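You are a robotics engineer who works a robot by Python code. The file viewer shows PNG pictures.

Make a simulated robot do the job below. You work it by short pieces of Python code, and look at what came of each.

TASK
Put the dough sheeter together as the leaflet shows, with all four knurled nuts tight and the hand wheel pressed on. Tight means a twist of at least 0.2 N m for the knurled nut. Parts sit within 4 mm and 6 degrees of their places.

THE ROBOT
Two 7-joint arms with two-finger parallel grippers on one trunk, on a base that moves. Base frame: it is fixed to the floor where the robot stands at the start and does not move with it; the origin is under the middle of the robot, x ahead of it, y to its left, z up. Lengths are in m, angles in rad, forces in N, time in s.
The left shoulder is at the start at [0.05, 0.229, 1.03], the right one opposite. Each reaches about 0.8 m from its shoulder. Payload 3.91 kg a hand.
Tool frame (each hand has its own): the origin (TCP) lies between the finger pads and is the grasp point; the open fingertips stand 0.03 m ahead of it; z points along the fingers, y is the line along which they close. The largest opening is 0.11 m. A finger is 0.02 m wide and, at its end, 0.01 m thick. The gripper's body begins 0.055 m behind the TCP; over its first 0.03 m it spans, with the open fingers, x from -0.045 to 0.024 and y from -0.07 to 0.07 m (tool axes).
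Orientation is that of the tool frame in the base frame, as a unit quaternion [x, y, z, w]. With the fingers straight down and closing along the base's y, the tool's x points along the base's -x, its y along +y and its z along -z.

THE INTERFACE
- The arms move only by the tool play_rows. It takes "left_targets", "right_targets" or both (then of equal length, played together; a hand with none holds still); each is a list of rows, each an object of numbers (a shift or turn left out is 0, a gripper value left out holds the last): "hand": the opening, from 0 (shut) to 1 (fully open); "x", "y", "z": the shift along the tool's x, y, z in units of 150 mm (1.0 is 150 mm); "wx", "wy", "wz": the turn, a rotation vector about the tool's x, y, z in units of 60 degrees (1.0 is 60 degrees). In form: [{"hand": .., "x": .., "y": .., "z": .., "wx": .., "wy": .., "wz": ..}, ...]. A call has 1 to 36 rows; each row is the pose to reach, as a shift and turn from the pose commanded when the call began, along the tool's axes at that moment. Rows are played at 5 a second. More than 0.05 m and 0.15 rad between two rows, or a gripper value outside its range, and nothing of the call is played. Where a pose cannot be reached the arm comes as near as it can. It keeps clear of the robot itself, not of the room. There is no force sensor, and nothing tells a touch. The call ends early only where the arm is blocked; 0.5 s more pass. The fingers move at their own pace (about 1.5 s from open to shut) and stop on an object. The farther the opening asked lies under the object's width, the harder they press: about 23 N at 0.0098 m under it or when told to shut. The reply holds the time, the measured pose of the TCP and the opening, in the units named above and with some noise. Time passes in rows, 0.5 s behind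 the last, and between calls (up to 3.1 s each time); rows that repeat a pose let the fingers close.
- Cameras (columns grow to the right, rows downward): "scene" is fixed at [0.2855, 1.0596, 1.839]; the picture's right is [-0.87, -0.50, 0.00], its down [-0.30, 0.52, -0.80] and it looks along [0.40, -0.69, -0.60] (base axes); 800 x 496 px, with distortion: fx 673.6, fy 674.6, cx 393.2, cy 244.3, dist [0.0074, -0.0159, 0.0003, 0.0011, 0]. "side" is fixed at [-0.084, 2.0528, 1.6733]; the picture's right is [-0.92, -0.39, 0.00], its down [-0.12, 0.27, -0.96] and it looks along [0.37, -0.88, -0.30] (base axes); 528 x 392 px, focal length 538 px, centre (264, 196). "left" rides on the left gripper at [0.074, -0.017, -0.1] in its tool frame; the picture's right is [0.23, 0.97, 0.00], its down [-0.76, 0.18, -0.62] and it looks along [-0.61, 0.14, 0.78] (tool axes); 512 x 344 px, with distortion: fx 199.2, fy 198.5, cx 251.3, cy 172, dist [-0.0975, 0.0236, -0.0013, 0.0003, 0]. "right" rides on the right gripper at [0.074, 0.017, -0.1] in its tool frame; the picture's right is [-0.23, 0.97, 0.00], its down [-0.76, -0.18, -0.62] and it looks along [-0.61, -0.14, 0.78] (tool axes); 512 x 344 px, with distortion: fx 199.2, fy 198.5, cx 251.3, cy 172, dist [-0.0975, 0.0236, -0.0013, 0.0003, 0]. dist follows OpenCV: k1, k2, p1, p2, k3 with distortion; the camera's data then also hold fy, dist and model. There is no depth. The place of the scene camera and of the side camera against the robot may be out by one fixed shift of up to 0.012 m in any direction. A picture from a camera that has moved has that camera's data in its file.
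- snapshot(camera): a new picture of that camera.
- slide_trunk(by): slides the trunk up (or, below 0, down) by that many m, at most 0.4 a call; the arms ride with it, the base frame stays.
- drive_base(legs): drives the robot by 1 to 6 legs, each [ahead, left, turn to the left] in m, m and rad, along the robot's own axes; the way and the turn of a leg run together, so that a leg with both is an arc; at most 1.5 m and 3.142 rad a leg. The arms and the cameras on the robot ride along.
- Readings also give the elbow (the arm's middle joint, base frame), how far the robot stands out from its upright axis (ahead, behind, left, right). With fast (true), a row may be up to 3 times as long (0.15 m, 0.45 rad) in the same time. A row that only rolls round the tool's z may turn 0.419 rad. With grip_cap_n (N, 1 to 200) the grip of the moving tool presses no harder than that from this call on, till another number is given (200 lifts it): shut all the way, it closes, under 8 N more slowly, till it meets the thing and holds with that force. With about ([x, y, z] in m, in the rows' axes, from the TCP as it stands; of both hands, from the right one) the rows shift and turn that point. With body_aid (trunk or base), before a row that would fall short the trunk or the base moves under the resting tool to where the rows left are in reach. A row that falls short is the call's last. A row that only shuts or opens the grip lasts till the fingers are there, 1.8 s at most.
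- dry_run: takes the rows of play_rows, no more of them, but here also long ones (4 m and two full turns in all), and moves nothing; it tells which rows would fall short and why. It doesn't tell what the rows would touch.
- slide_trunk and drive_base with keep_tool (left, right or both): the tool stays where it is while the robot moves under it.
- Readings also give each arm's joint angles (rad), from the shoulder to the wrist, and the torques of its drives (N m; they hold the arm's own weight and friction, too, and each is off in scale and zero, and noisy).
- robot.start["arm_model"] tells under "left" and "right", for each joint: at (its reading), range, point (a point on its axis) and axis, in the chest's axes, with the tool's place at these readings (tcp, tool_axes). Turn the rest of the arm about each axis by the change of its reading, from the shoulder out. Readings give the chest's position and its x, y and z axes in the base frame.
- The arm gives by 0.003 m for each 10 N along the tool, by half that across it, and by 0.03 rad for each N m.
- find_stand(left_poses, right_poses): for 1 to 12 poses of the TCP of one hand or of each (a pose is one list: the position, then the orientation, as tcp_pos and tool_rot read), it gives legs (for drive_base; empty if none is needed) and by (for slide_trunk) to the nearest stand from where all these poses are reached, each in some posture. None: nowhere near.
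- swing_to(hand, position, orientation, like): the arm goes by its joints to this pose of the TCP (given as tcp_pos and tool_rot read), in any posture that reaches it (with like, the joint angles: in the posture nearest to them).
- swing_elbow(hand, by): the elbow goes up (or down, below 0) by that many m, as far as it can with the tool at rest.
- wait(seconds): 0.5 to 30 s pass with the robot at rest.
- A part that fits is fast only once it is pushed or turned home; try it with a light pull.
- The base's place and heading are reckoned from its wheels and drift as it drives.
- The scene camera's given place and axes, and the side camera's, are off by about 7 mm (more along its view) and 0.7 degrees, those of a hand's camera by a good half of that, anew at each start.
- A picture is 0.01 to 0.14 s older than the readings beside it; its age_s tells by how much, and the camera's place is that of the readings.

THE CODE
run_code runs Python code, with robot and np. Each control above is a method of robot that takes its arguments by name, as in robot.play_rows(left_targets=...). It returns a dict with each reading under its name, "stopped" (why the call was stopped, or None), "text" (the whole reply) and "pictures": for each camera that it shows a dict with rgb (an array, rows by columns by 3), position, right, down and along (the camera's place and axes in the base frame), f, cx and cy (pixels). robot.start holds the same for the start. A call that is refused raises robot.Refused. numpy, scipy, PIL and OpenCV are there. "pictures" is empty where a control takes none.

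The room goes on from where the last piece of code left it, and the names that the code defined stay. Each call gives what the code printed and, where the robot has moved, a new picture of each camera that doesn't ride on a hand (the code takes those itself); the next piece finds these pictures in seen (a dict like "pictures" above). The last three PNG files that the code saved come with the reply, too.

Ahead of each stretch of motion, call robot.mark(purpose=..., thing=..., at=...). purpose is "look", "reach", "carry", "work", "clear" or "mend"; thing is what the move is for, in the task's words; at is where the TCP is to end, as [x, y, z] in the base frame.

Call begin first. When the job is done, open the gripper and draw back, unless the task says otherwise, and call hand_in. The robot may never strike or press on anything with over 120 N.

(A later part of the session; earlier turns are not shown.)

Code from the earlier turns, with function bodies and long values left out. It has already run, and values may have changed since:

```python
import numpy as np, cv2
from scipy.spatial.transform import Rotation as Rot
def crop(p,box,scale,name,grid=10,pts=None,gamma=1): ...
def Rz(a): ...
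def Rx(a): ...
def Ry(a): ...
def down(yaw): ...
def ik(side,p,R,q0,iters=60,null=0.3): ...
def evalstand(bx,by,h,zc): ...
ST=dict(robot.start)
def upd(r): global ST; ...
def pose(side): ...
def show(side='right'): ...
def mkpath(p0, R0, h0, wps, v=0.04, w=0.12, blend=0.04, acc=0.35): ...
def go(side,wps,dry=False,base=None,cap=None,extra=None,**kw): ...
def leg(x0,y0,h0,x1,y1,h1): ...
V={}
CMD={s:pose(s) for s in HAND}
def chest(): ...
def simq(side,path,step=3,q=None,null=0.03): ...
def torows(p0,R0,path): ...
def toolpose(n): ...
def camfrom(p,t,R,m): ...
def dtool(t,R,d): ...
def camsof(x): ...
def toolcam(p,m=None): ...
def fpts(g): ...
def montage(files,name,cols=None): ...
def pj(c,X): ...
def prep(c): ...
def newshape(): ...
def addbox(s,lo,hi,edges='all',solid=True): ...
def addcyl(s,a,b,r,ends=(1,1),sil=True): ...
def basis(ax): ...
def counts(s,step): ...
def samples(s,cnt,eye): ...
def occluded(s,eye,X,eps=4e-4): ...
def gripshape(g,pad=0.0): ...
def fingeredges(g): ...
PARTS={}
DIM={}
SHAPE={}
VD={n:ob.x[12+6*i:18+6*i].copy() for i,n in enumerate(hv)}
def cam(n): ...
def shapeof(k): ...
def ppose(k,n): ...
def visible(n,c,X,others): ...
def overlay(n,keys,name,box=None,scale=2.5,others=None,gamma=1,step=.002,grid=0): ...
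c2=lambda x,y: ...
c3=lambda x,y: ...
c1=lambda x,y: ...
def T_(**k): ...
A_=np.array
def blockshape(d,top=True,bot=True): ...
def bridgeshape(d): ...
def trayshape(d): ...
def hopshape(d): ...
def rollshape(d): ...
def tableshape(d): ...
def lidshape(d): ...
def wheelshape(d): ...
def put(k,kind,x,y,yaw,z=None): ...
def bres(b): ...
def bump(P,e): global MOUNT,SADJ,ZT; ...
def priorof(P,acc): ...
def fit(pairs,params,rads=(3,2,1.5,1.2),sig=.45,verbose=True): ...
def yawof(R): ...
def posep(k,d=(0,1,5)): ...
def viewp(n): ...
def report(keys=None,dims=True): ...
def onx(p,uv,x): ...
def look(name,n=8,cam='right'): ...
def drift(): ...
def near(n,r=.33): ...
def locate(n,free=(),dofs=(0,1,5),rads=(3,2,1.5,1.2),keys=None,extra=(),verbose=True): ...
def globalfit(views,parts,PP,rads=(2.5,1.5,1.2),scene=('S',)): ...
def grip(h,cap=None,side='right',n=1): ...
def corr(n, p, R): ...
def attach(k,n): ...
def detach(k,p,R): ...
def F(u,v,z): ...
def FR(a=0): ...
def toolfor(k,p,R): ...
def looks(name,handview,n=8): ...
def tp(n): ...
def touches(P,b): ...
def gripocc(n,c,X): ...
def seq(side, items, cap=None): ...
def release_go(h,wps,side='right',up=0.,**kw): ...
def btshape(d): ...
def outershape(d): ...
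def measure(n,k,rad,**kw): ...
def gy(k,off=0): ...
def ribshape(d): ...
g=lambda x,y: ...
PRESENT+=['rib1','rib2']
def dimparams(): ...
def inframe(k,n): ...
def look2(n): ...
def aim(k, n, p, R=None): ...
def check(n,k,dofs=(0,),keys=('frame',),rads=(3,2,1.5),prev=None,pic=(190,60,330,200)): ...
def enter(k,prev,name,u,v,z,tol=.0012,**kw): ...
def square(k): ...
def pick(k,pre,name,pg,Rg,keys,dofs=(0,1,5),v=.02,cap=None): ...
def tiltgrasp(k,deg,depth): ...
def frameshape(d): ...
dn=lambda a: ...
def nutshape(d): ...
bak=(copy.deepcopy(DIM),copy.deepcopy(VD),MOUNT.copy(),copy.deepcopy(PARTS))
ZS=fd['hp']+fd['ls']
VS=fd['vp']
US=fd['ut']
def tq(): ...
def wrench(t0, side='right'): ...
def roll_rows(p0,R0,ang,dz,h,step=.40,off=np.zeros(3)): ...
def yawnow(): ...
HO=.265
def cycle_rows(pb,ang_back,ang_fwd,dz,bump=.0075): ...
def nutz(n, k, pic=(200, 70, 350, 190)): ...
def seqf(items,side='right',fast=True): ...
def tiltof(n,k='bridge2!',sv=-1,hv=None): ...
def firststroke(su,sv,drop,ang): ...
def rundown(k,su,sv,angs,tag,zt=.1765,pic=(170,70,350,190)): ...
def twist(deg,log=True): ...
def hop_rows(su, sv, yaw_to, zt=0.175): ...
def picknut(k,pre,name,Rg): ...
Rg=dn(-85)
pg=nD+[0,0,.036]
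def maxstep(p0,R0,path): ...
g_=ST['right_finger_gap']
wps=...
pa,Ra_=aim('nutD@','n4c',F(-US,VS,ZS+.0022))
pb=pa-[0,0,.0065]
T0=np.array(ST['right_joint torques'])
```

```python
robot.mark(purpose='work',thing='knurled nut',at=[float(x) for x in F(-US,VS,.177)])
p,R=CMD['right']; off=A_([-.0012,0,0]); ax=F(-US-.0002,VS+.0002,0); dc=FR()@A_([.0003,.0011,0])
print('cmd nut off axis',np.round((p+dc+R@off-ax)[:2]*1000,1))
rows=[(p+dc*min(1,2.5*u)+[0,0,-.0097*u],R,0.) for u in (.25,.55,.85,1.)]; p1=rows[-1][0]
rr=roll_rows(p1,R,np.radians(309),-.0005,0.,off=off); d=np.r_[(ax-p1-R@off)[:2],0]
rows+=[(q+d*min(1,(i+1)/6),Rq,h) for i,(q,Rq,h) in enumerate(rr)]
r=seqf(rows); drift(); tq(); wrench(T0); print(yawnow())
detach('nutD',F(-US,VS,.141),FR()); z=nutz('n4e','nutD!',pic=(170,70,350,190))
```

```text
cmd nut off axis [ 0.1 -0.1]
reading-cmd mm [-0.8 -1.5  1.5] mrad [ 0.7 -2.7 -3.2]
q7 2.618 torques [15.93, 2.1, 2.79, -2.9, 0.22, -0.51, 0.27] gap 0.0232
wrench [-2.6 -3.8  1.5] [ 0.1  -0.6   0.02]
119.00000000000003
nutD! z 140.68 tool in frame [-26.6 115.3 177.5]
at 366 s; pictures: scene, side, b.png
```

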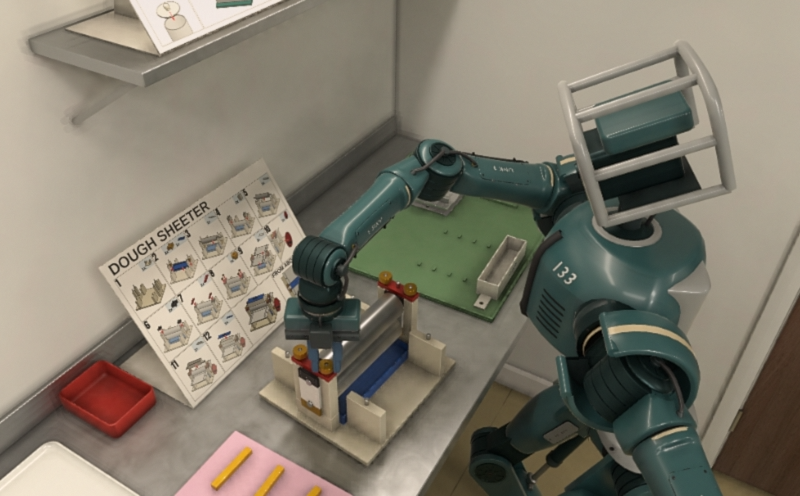

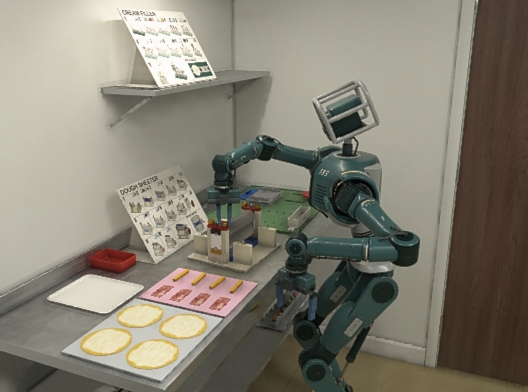

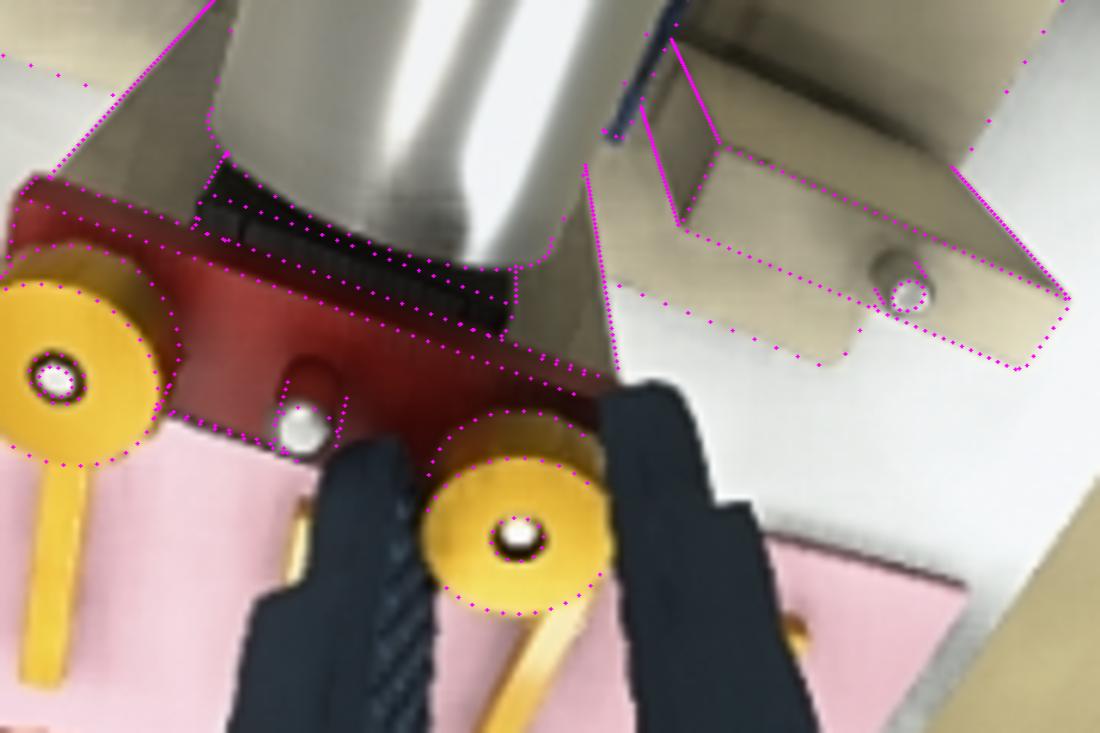

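```python
rundown('nutD!',-1,1,[277],'n4f')
g_=ST['right_finger_gap']; a=270 if g_<.0227 else 256
print('next',a); rundown('nutD!',-1,1,[a,270],'n4g')
```

```text
reading-cmd mm [-0.6 -0.5 -0.5] mrad [2.  3.4 1.3]
q7 2.621 torques [16.97, 4.4, 2.23, -3.32, -0.15, 0.54, 0.33] gap 0.0225
nutD! z 139.57 tool in frame [-27.5 116.6 174.8]
yaw 119.00000000000003
next 270
reading-cmd mm [-0.8 -1.2 -0.1] mrad [ 1.   1.7 -1.4]
q7 2.618 torques [15.35, 2.73, 2.05, -3.34, 0.03, 0.69, 0.32] gap 0.0225
nutD! z 139.23 tool in frame [-27.6 116.9 175.7]
reading-cmd mm [-0.6 -1.6 -0.4] mrad [ 1.   1.7 -3.2]
q7 2.627 torques [15.47, 2.22, 2.19, -2.25, 0.1, 0.1, 0.31] gap 0.0225
nutD! z 138.51 tool in frame [-27.4 116.6 175.5]
yaw 119.00000000000003
at 386 s; pictures: scene, side, b.png
```

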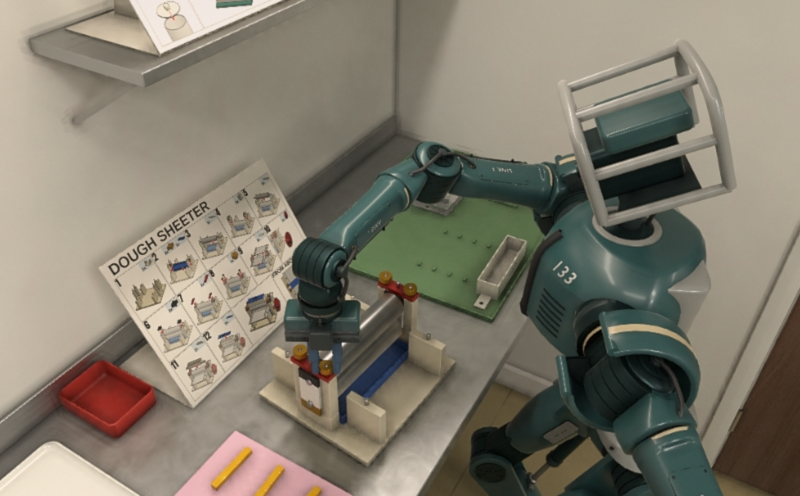

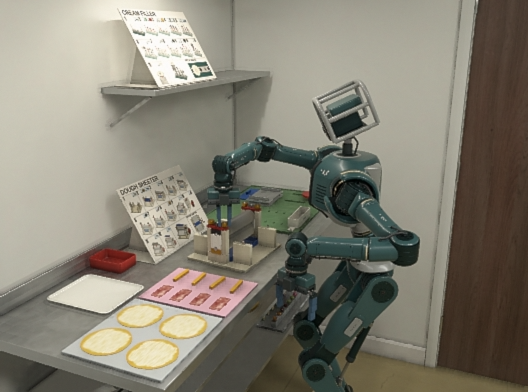

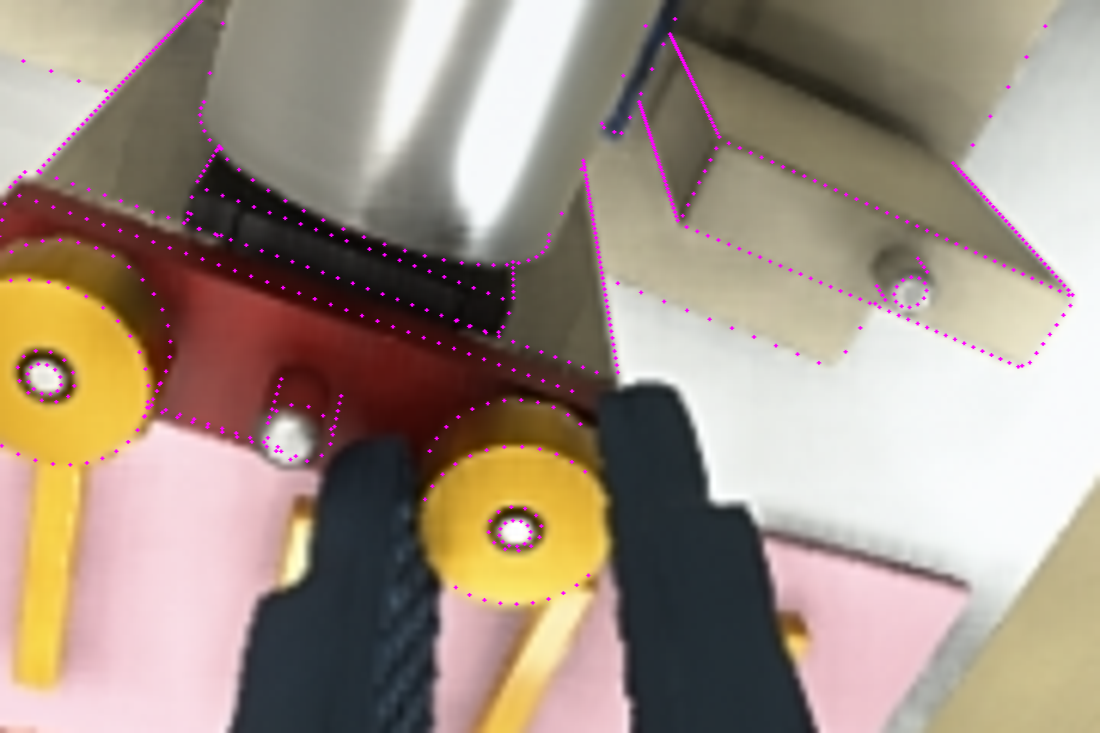

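```python
rundown('nutD!',-1,1,[270,(225,130)],'n4h',zt=.1752)
def finish(maxn=4):
    for i in range(maxn):
        if ST['right_finger_gap']>.0231: print('slips'); break
        if (yawnow()%360)<137 and (yawnow()%360)>100: print('end of stroke'); break
        twist(20)
finish(); nutz('n4i','nutD!',pic=(170,70,350,190)); looks('n4is','n4i',24); tiltof('n4is','bridge1!',1,hv='n4i')
```

```text
reading-cmd mm [-0.3  1.  -2. ] mrad [ 4.5 -0.3  4. ]
q7 2.620 torques [16.92, 2.37, 2.4, -3.69, 0.09, 0.14, 0.33] gap 0.0225
nutD! z 137.66 tool in frame [-27.5 116.7 173.5]
reading-cmd mm [-1.7 -0.6  0.2] mrad [ 0.6 -1.9  9.6]
q7 0.979 torques [17.1, 1.64, 2.79, -2.66, 0.15, 0.17, 0.63] gap 0.0229
nutD! z 139.77 tool in frame [-28.  118.8 174.2]
yaw -146.0
yaw -166 reading-cmd mm [-1.6 -0.8  0.1] mrad [ 2.2 -1.7 10.3]
q7 1.325 torques [16.56, 1.28, 2.92, -2.48, 0.48, 0.37, 0.68] gap 0.0229
yaw 174 reading-cmd mm [-1.7 -1.   0.1] mrad [-0.2 -4.  10.7]
q7 1.669 torques [16.94, 2.55, 3.22, -2.46, 0.21, -0.08, 0.65] gap 0.0229
yaw 154 reading-cmd mm [-1.7 -1.1 -0. ] mrad [-0.9 -3.9  8. ]
q7 2.018 torques [15.98, 1.91, 2.22, -3.69, 0.13, 0.09, 0.7] gap 0.0229
yaw 134 reading-cmd mm [-0.5 -1.3 -0.5] mrad [-0.8 -1.8 10.7]
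q7 2.358 torques [17.16, 2.58, 2.57, -3.37, 0.06, 0.0, 0.68] gap 0.0237
nutD! z 137.29 tool in frame [-26.8 116.8 174.2]
bridge1! in frame mm [  0.77 117.27 129.89] yaw,pitch,roll deg [ 1.08 -0.71  0.1 ]
at 400 s; pictures: scene, side, b.png
```

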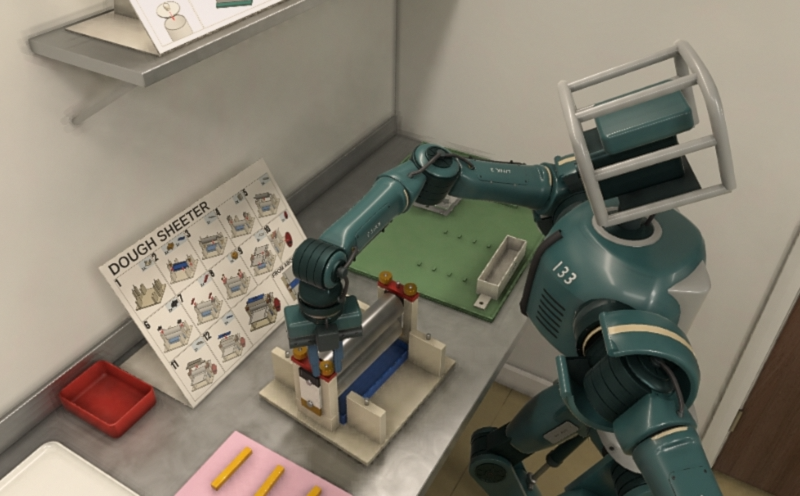

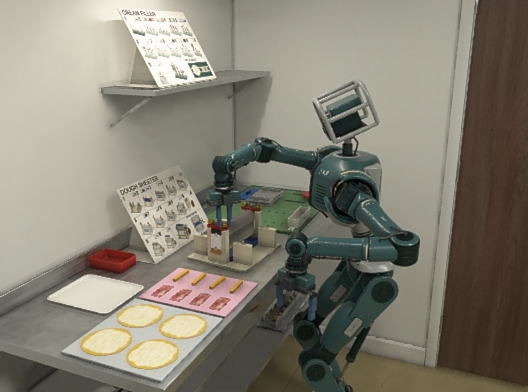

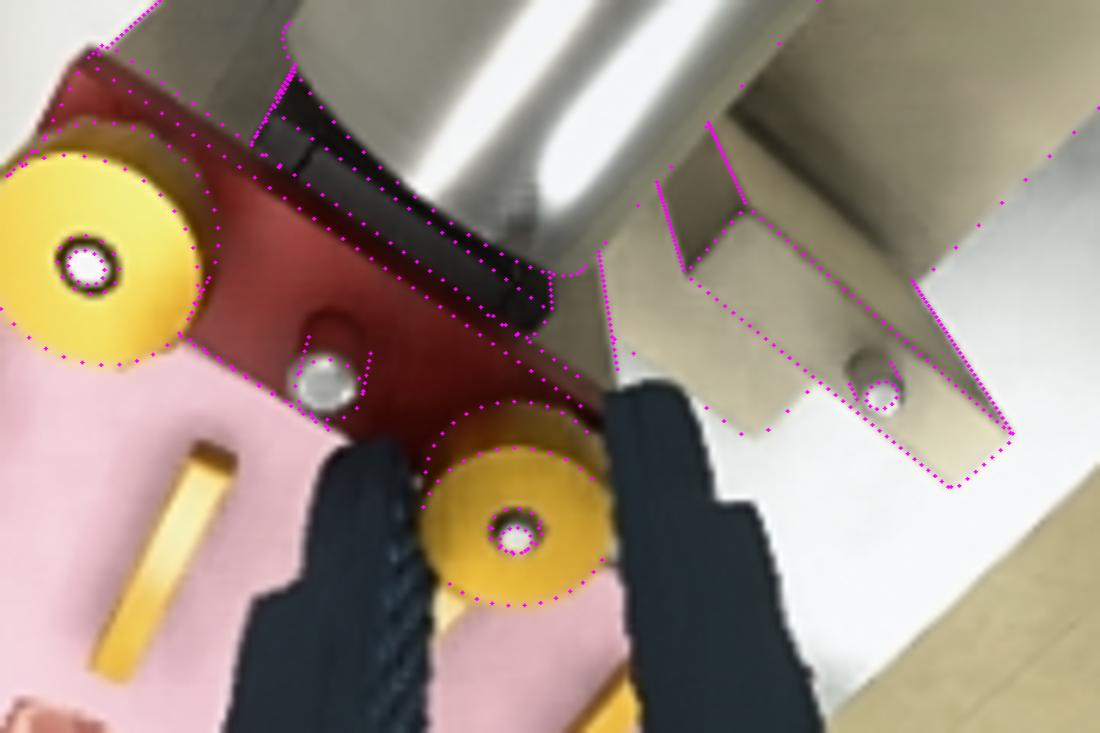

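```python
robot.mark(purpose='reach',thing='knurled nut',at=[float(x) for x in F(US,VS,.175)])
rows=hop_rows(1,1,255); rows=rows[:2]+[(rows[1][0]+[0,0,.009],rows[1][1],HO)]+rows[2:]
p,R,h=rows[-1]; r=seqf(rows+[(p,R,0.)]); drift(); tq(); print(yawnow())
robot.mark(purpose='work',thing='knurled nut',at=[float(x) for x in F(US,VS,.175)])
p,R=CMD['right']; r=seqf(roll_rows(p,R,np.radians(270),-.0006,0.)); drift(); tq(); nutz('n3g','nutC!')
if ST['right_joint torques'][6]<.55 and not r.get('stopped'):
    rundown('nutC!',1,1,[(225,170)],'n3h',zt=.175)
```

```text
reading-cmd mm [-2.3  0.9 -0.6] mrad [-1.4 -2.4  1.3]
q7 -2.248 torques [16.62, 0.46, 2.55, -1.58, 0.1, -0.11, 0.25] gap 0.0223
29.000000000000014
reading-cmd mm [-0.7 -0.6 -0.8] mrad [ 1.7 -1.  -0.4]
q7 2.450 torques [16.4, 1.59, 1.58, -3.04, 0.11, 0.35, 0.5] gap 0.0224
nutC! z 138.02 tool in frame [ 28.7 116.9 174. ]
reading-cmd mm [-0.4 -0.3 -0.9] mrad [0.1 2.  0.7]
q7 1.496 torques [17.66, 1.6, 2.23, -2.9, -0.02, 0.18, 0.42] gap 0.0236
nutC! z 137.49 tool in frame [ 30.1 117.9 173.5]
yaw 174.00000000000003
at 414 s; pictures: scene, side, b.png
```

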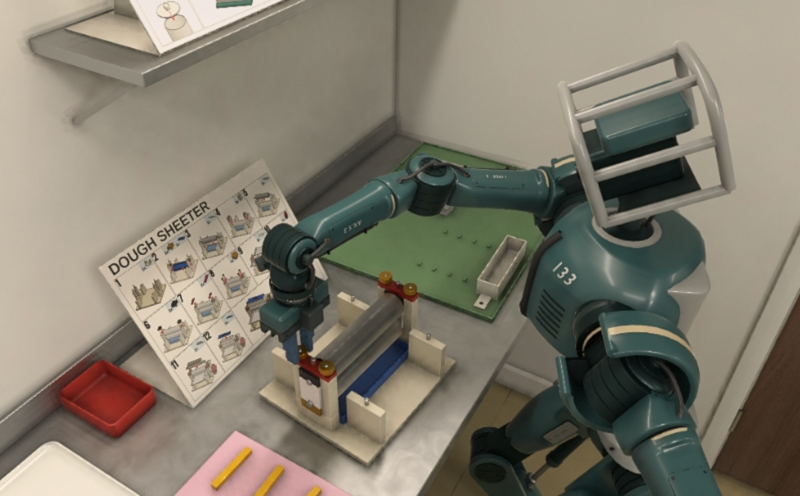

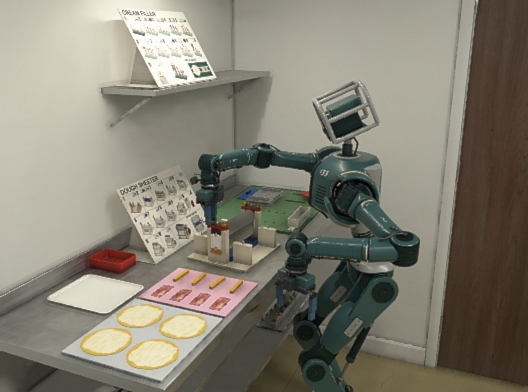

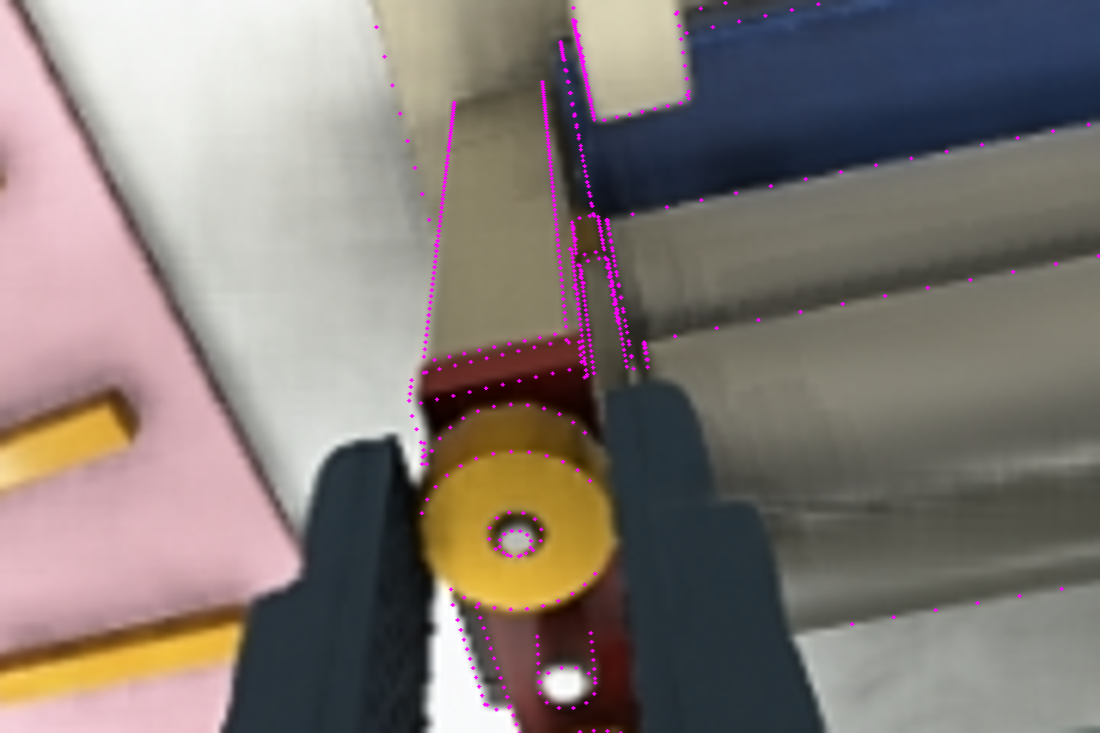

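```python
for a in [17,14]:
    twist(a)
nutz('n3i','nutC!',pic=(170,70,350,190)); looks('n3is','n3i',24); tiltof('n3is','bridge1!',1,hv='n3i')
```

```text
yaw 157 reading-cmd mm [-0.8 -0.3 -0.9] mrad [ 0.8  3.9 12.9]
q7 1.780 torques [18.3, 2.81, 2.27, -3.06, -0.01, 0.12, 0.82] gap 0.0231
yaw 143 reading-cmd mm [-1.4 -0.8 -0. ] mrad [4.4 0.6 7.3]
q7 2.035 torques [17.66, 2.19, 2.4, -2.86, 0.12, 0.59, 0.56] gap 0.0241
nutC! z 138.28 tool in frame [ 28.8 117.7 174. ]
bridge1! in frame mm [  1.02 117.53 129.75] yaw,pitch,roll deg [-0.22 -0.39  0.04]
at 415 s; pictures: scene, side, b.png
```

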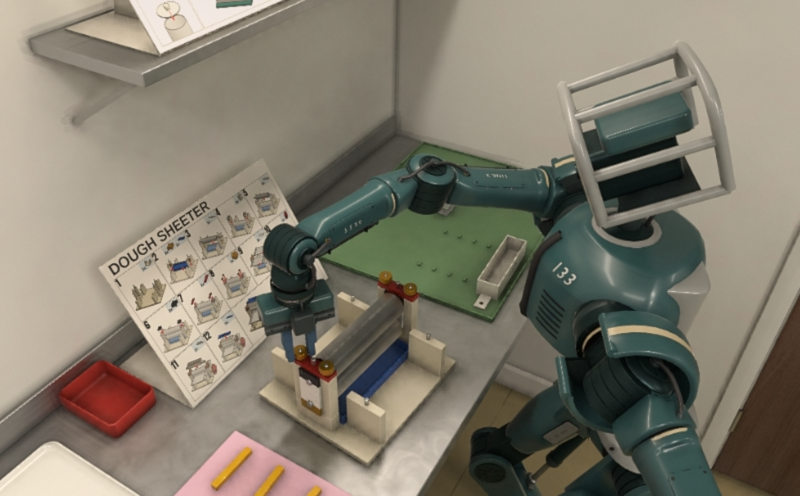

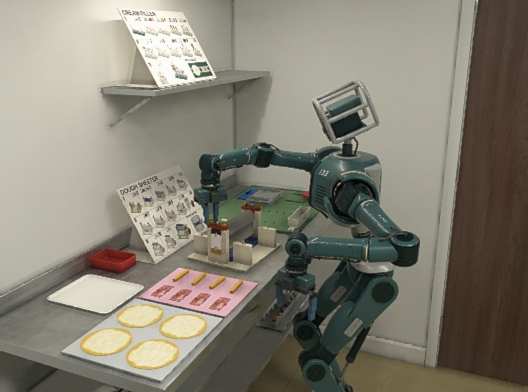

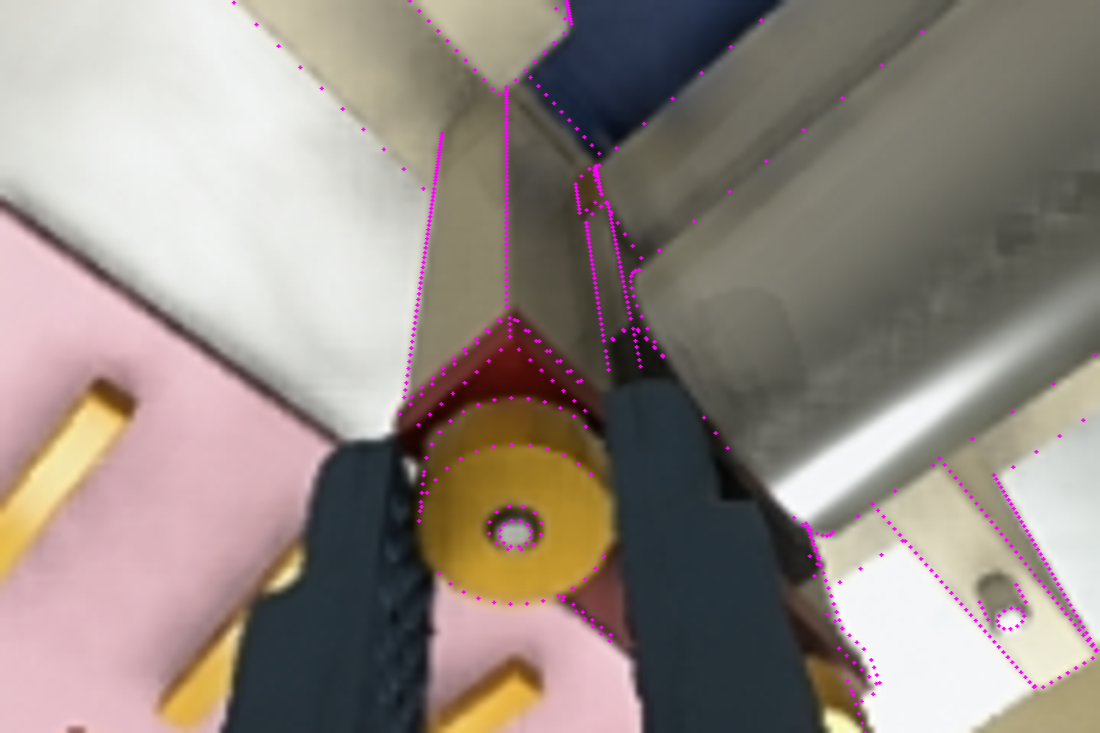

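```python
print({k:round(float(v)*1000,2) for k,v in DIM['table'].items()}); print(PARTS['table1'],PARTS['table2'])
res=[]
for n in V:
    p=V[n]
    if p.get('cam')!='right': continue
    c=cam(n); X=PARTS['table1']['p']; d=X-c['position']; u_=pj(c,X[None])[0]
    if d@c['along']>0 and 0<u_[0]<512 and 0<u_[1]<330: res.append((round(float(np.linalg.norm(d)),2),n,np.round(u_),bool(gripocc(n,c,X[None])[0])))
res.sort(key=lambda a:a[0]); print(res[:20])
crop(V['n3b'],(240,20,512,230),4.5,'a.png',grid=0)
crop(V['n4b'],(370,0,512,240),4,'b.png',grid=0)
```

```text
{'a': 59.7, 'b': 104.5, 'H': 3.0, 'r0': -52.0, 'r1': 52.0, 'vr': 81.5, 'tr': 1.49, 'hr': 13.42, 'uh': -0.21, 'vh': 91.36, 'rh': 4.87}
{'kind': 'table', 'p': array([ 0.8928, -0.3052,  0.886 ]), 'R': array([[ 0.9999, -0.016 ,  0.    ],
       [ 0.016 ,  0.9999,  0.    ],
       [ 0.    ,  0.    ,  1.    ]])} {'kind': 'table', 'p': array([ 0.8931, -0.308 ,  0.8668]), 'R': array([[ 0.9999, -0.0156,  0.    ],
       [ 0.0156,  0.9999,  0.    ],
       [ 0.    ,  0.    ,  1.    ]])}
[(0.15, 'b1b', array([100.,  46.]), False), (0.18, 'g1b', array([454., 132.]), False), (0.19, 'b1a', array([138.,  40.]), False), (0.2, 'wh2b', array([426.,  94.]), False), (0.2, 'n3b', array([335., 217.]), True), (0.21, 'g1a', array([421., 109.]), False), (0.22, 'n3a', array([330., 201.]), True), (0.23, 'b2b', array([129., 216.]), False), (0.23, 'wh2a', array([400.,  83.]), False), (0.23, 'k2b', array([ 81., 195.]), False), (0.25, 'b2a', array([147., 188.]), False), (0.26, 'w3', array([328., 117.]), False), (0.26, 'k2a', array([106., 172.]), False), (0.26, 'g2b', array([345., 255.]), True), (0.27, 'k1b', array([481., 184.]), False), (0.28, 'g2a', array([333., 226.]), True), (0.29, 'k1a', array([451., 163.]), False), (0.35, 'r2b', array([361.,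 272.]), True), (0.36, 'r1b', array([425., 283.]), True), (0.36, 'wh1b', array([460., 211.]), True)]
at 415 s; pictures: a.png, b.png
```

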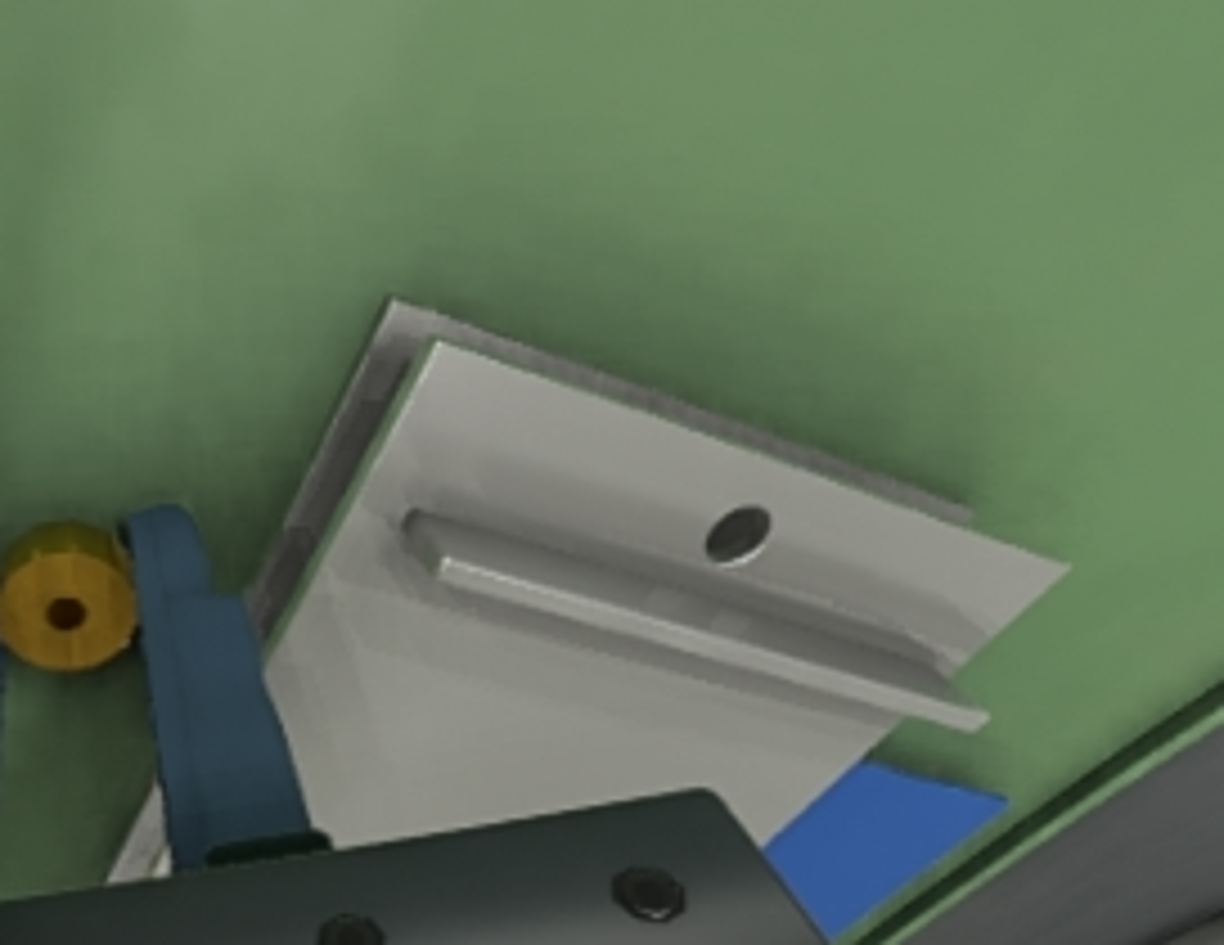

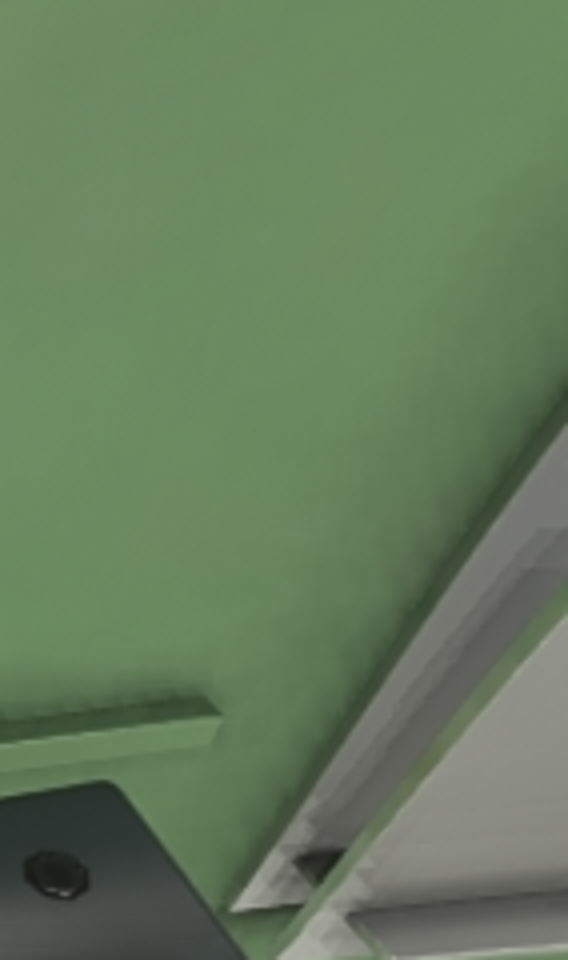

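```python
vs=['b1b','g1b','b1a','wh2b','n3b','g1a','n3a','wh2a','w3','n4a','n4b']
for n in vs: V[n]['sp']=(.0012,.004)
DIM['table']['hr']=.015; DIM['table']['vr']=.0795; DIM['table']['tr']=.002
pairs=[(n,k) for n in vs for k in ['table1','table2']]+[('n3a','nutC'),('n4a','nutD')]
dims=['a','b','H','r0','r1','vr','tr','hr','uh','vh','rh']
params=sum([viewp(n) for n in vs],[])+[('dim',('table',),d) for d in dims]+posep('table1',(0,1,2,5))+posep('table2',(0,1,5))
acc,sd=fit(pairs[:-2],params,(3,2.5,2,1.5,1.2))
print({d:(round(float(DIM['table'][d])*1000,2),round(float(s)*1000,2)) for d,s in zip(dims,sd[6*len(vs):])}); report(['table1','table2'],False)
overlay('n3b',['table1','table2'],'a.png',(280,60,500,230),5.5,others=['table1','table2'])
overlay('g1b',['table1','table2'],'b.png',(300,0,512,260),4.5,others=['table1','table2'])
overlay('b1b',['table1','table2'],'c.png',(0,0,260,200),4.5,others=['table1','table2'])
```

```text
b1b table1:198/0.10 VD [ 0.0018 -0.0009  0.0006 -0.0073  0.0014  0.0011]
g1b table1:50/0.13 table2:38/0.08 VD [-0.001   0.0022 -0.0016  0.0021  0.0019  0.0018]
b1a table1:264/0.12 VD [ 0.0014 -0.0015  0.0011 -0.005   0.0009 -0.001 ]
wh2b table1:260/0.19 table2:94/0.31 VD [ 0.0014 -0.0004 -0.0025  0.0007 -0.0002 -0.0021]
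n3b table1:176/0.17 table2:104/0.22 VD [-0.      0.0004 -0.0027  0.0049  0.0007 -0.0014]
g1a table1:57/0.21 table2:38/0.18 VD [-0.0022  0.001  -0.0011  0.0015  0.0019  0.0006]
n3a table1:200/0.10 table2:130/0.11 VD [-0.0012 -0.0001 -0.0012 -0.0068 -0.0018 -0.0019]
wh2a table1:302/0.16 table2:108/0.19 VD [ 0.0016 -0.     -0.0015  0.0007 -0.0015  0.0026]
w3 table1:387/0.14 table2:74/0.14 VD [ 0.0015 -0.0002 -0.001   0.0047 -0.0001  0.0012]
n4a table1:50/0.06 table2:52/0.05 VD [-0.0015 -0.0005 -0.0004 -0.0034  0.0022  0.0006]
n4b table1:20/0.07 table2:32/0.05 VD [-0.0018 -0.     -0.0016 -0.0026  0.0047  0.0015]
{'a': (60.15, 0.14), 'b': (105.53, 0.25), 'H': (0.04, 0.07), 'r0': (-51.51, 0.17), 'r1': (52.24, 0.17), 'vr': (79.73, 0.2), 'tr': (1.71, 0.02), 'hr': (16.75, 0.14), 'uh': (-0.21, 2.0), 'vh': (91.36, 2.0), 'rh': (4.87, 2.0)}
  table1 [ 0.8936 -0.3061  0.886 ] yaw 0.89
  table2 [ 0.8935 -0.3085  0.8668] yaw 0.89
at 415 s; pictures: a.png, b.png, c.png
```

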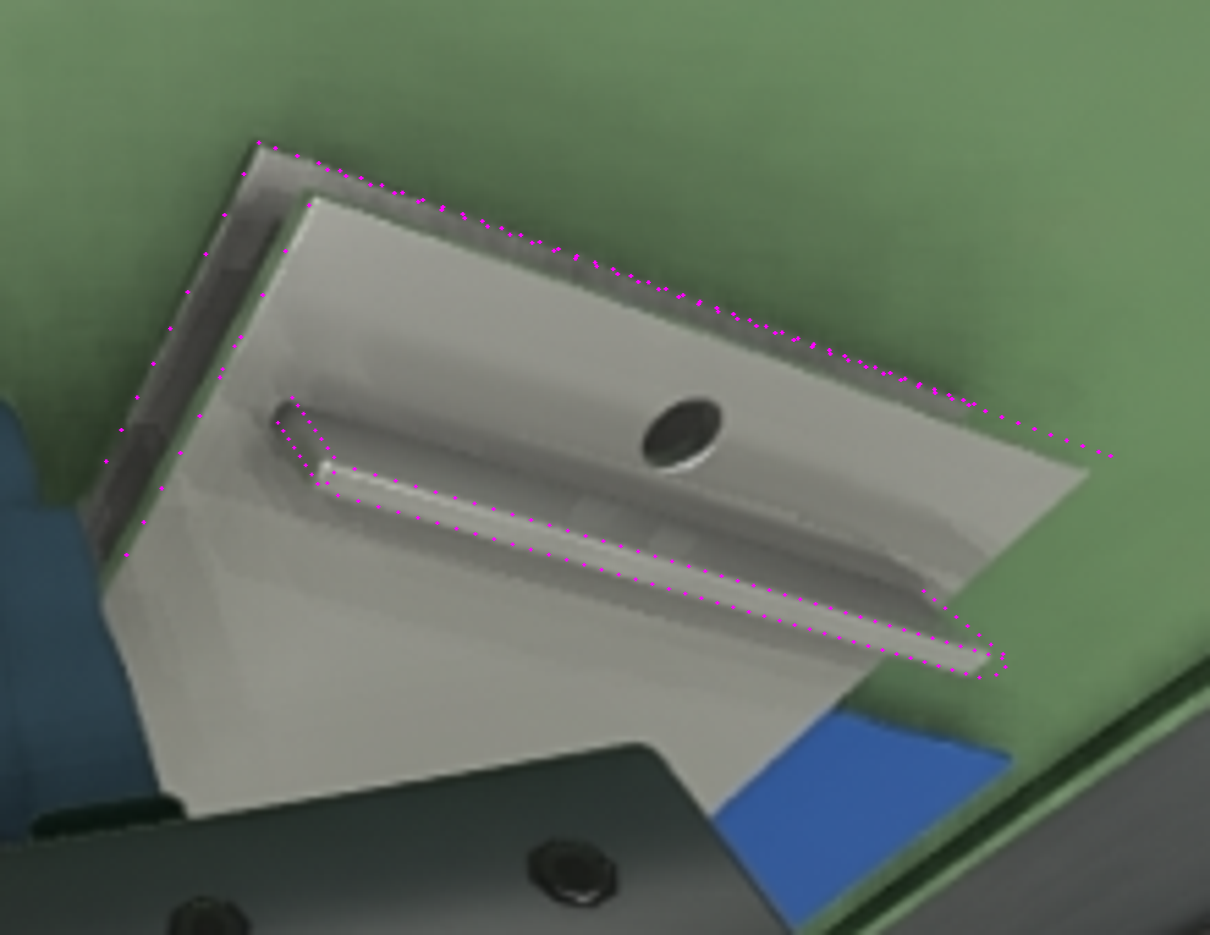

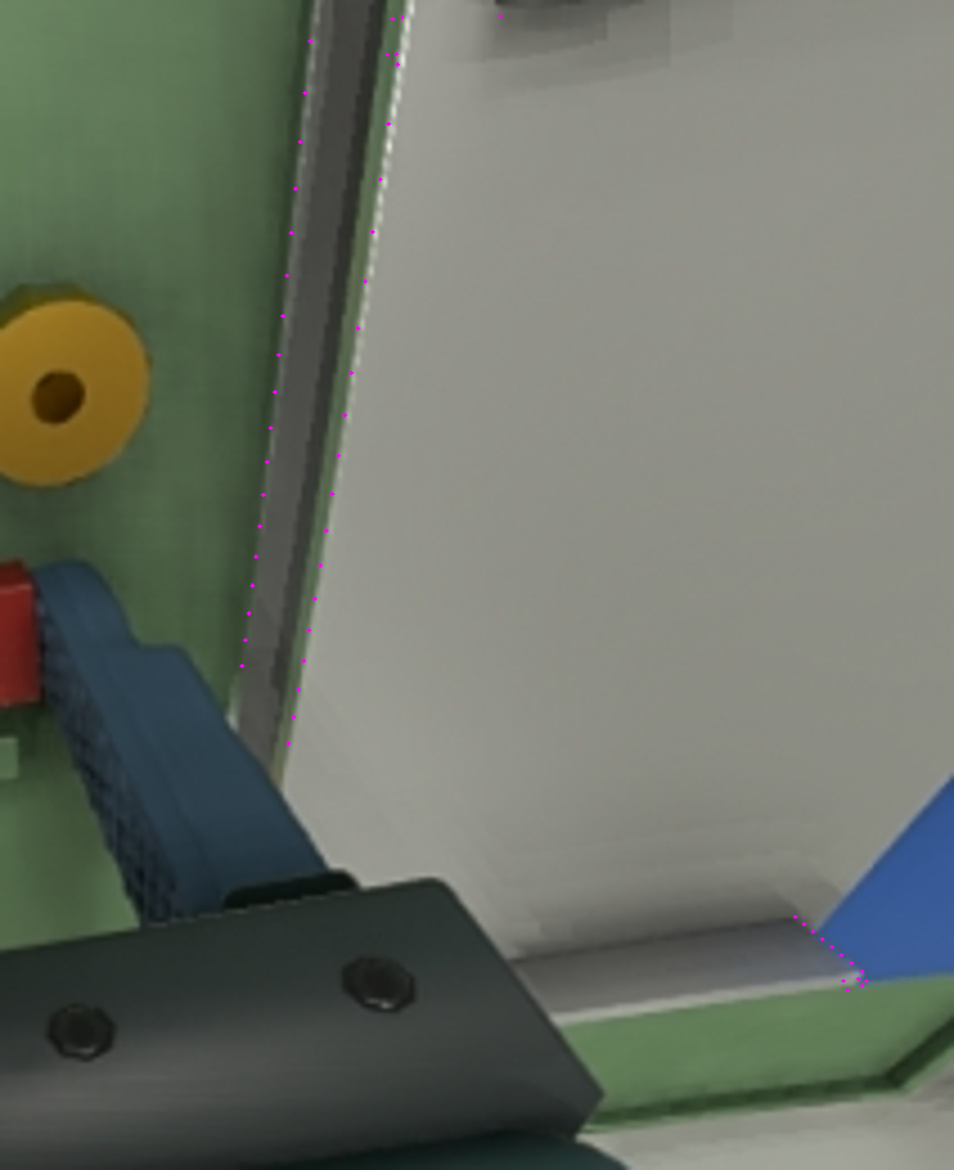

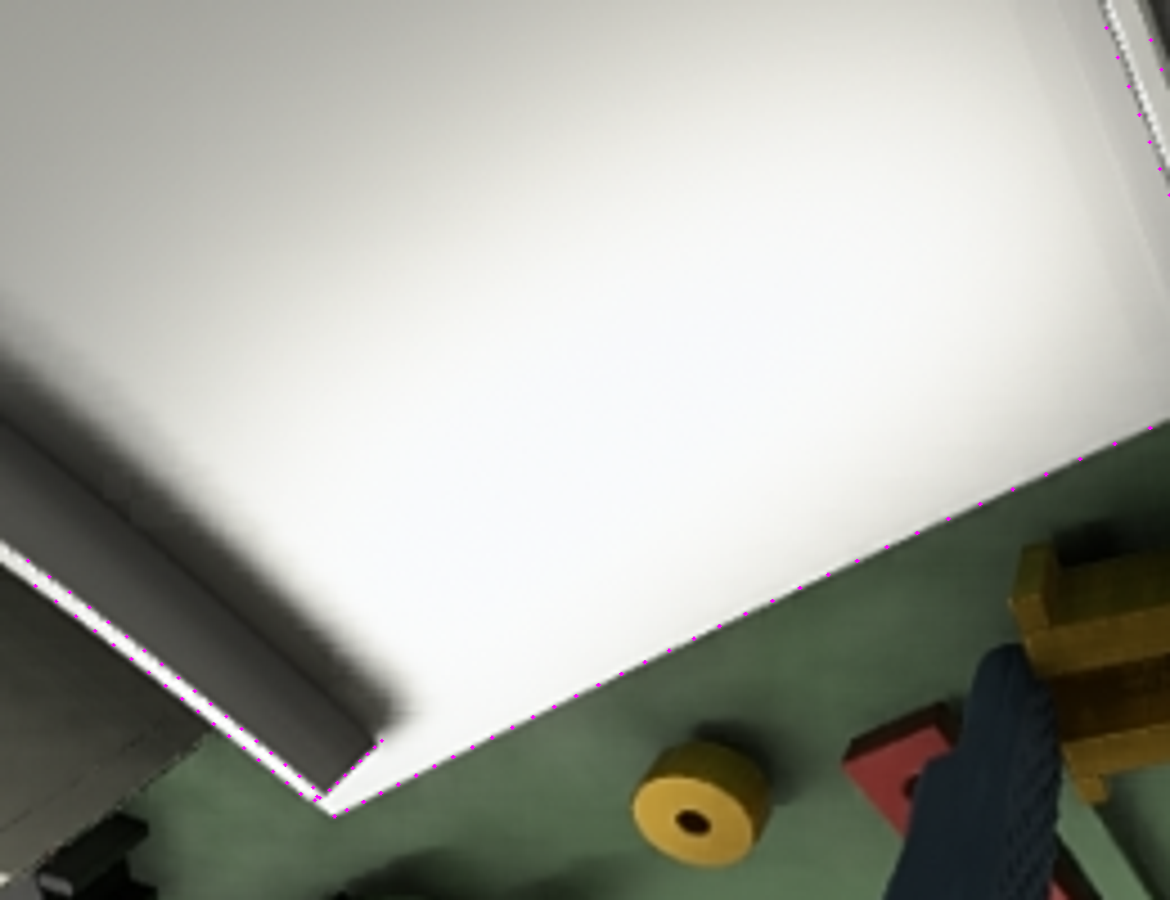

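```python
def tableshape(d):
    s=newshape(); addbox(s,A_([-d['a'],-d['b'],0]),A_([d['a'],d['b'],d['H']]),'t')
    for sg in (-1,1):
        addbox(s,A_([d['r0'],sg*(d['vr']-d['tr']),d['H']]),A_([d['r1'],sg*(d['vr']+d['tr']),d['H']+d['hr']]),'t'); s['circ'].append((A_([d['uh'],sg*d['vh'],d['H']+1e-5]),A_([0,0,1.]),d['rh']))
    return s
SHAPE['table']=tableshape
DIM['table'].update(a=.0597,b=.1040,H=.003,r0=-.052,r1=.052,vr=.080,tr=.0016,hr=.015,uh=0.,vh=.092,rh=.0048)
PARTS['table1']['p']=A_([.8932,-.3062,.8848]); PARTS['table2']['p']=A_([.8932,-.3075,.8666])
for n in vs: VD[n]=bak[1].get(n,np.zeros(6)).copy()
fs=[]
for n in vs:
    fit([(n,'table1')],viewp(n),(2,1.5),verbose=False)
params=sum([viewp(n) for n in vs],[])+[('dim',('table',),d) for d in dims if d!='H']+posep('table1',(0,1,2,5))+posep('table2',(0,1,5))
acc,sd=fit(pairs[:-2],params,(1.5,1.5,1.2,1.2))
print({d:(round(float(DIM['table'][d])*1000,2)) for d in dims}); report(['table1','table2'],False)
overlay('n3b',['table1','table2'],'a.png',(280,60,500,230),5.5,others=['table1','table2'])
overlay('wh2a',['table1','table2'],'b.png',(300,0,512,220),5,others=['table1','table2'])
overlay('w3',['table1','table2'],'c.png',(220,30,440,200),5,others=['table1','table2'])
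```

```text
b1b table1:132/0.07 VD [ 0.0006 -0.0004 -0.0005  0.0004  0.0025 -0.    ]
g1b table1:31/0.07 table2:17/0.12 VD [-0.0001  0.0005 -0.0012  0.0013  0.0026  0.0002]
b1a table1:184/0.12 VD [ 0.0004 -0.0015  0.0002  0.0011  0.0002 -0.0009]
wh2b table1:172/0.14 table2:46/0.26 VD [ 0.0002  0.0002 -0.001  -0.0005  0.0001 -0.0002]
n3b table1:153/0.10 table2:50/0.13 VD [-0.      0.0011 -0.0008  0.0004 -0.0004 -0.0018]
g1a table1:46/0.04 table2:20/0.15 VD [-0.0013  0.0001 -0.0013  0.0008  0.0033 -0.001 ]
n3a table1:166/0.09 table2:64/0.13 VD [-0.0006 -0.0001 -0.0008 -0.0033 -0.0019 -0.0011]
wh2a table1:219/0.16 table2:53/0.21 VD [ 0.0007  0.      0.0001  0.0055 -0.0002  0.0008]
w3 table1:258/0.14 table2:36/0.08 VD [ 0.0008 -0.0001  0.0002  0.0052 -0.0003  0.0016]
n4a table1:35/0.10 table2:26/0.05 VD [-0.      0.      0.0003 -0.0022  0.      0.002 ]
n4b table1:11/0.08 table2:16/0.07 VD [-0.0007 -0.     -0.0005 -0.002   0.0016  0.0012]
{'a': 59.76, 'b': 103.67, 'H': 3.0, 'r0': -52.02, 'r1': 52.1, 'vr': 79.84, 'tr': 1.73, 'hr': 14.41, 'uh': -0.05, 'vh': 91.89, 'rh': 4.81}
  table1 [ 0.893  -0.3062  0.8855] yaw 0.93
  table2 [ 0.8928 -0.3061  0.8666] yaw 0.92
at 415 s; pictures: a.png, b.png, c.png
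```

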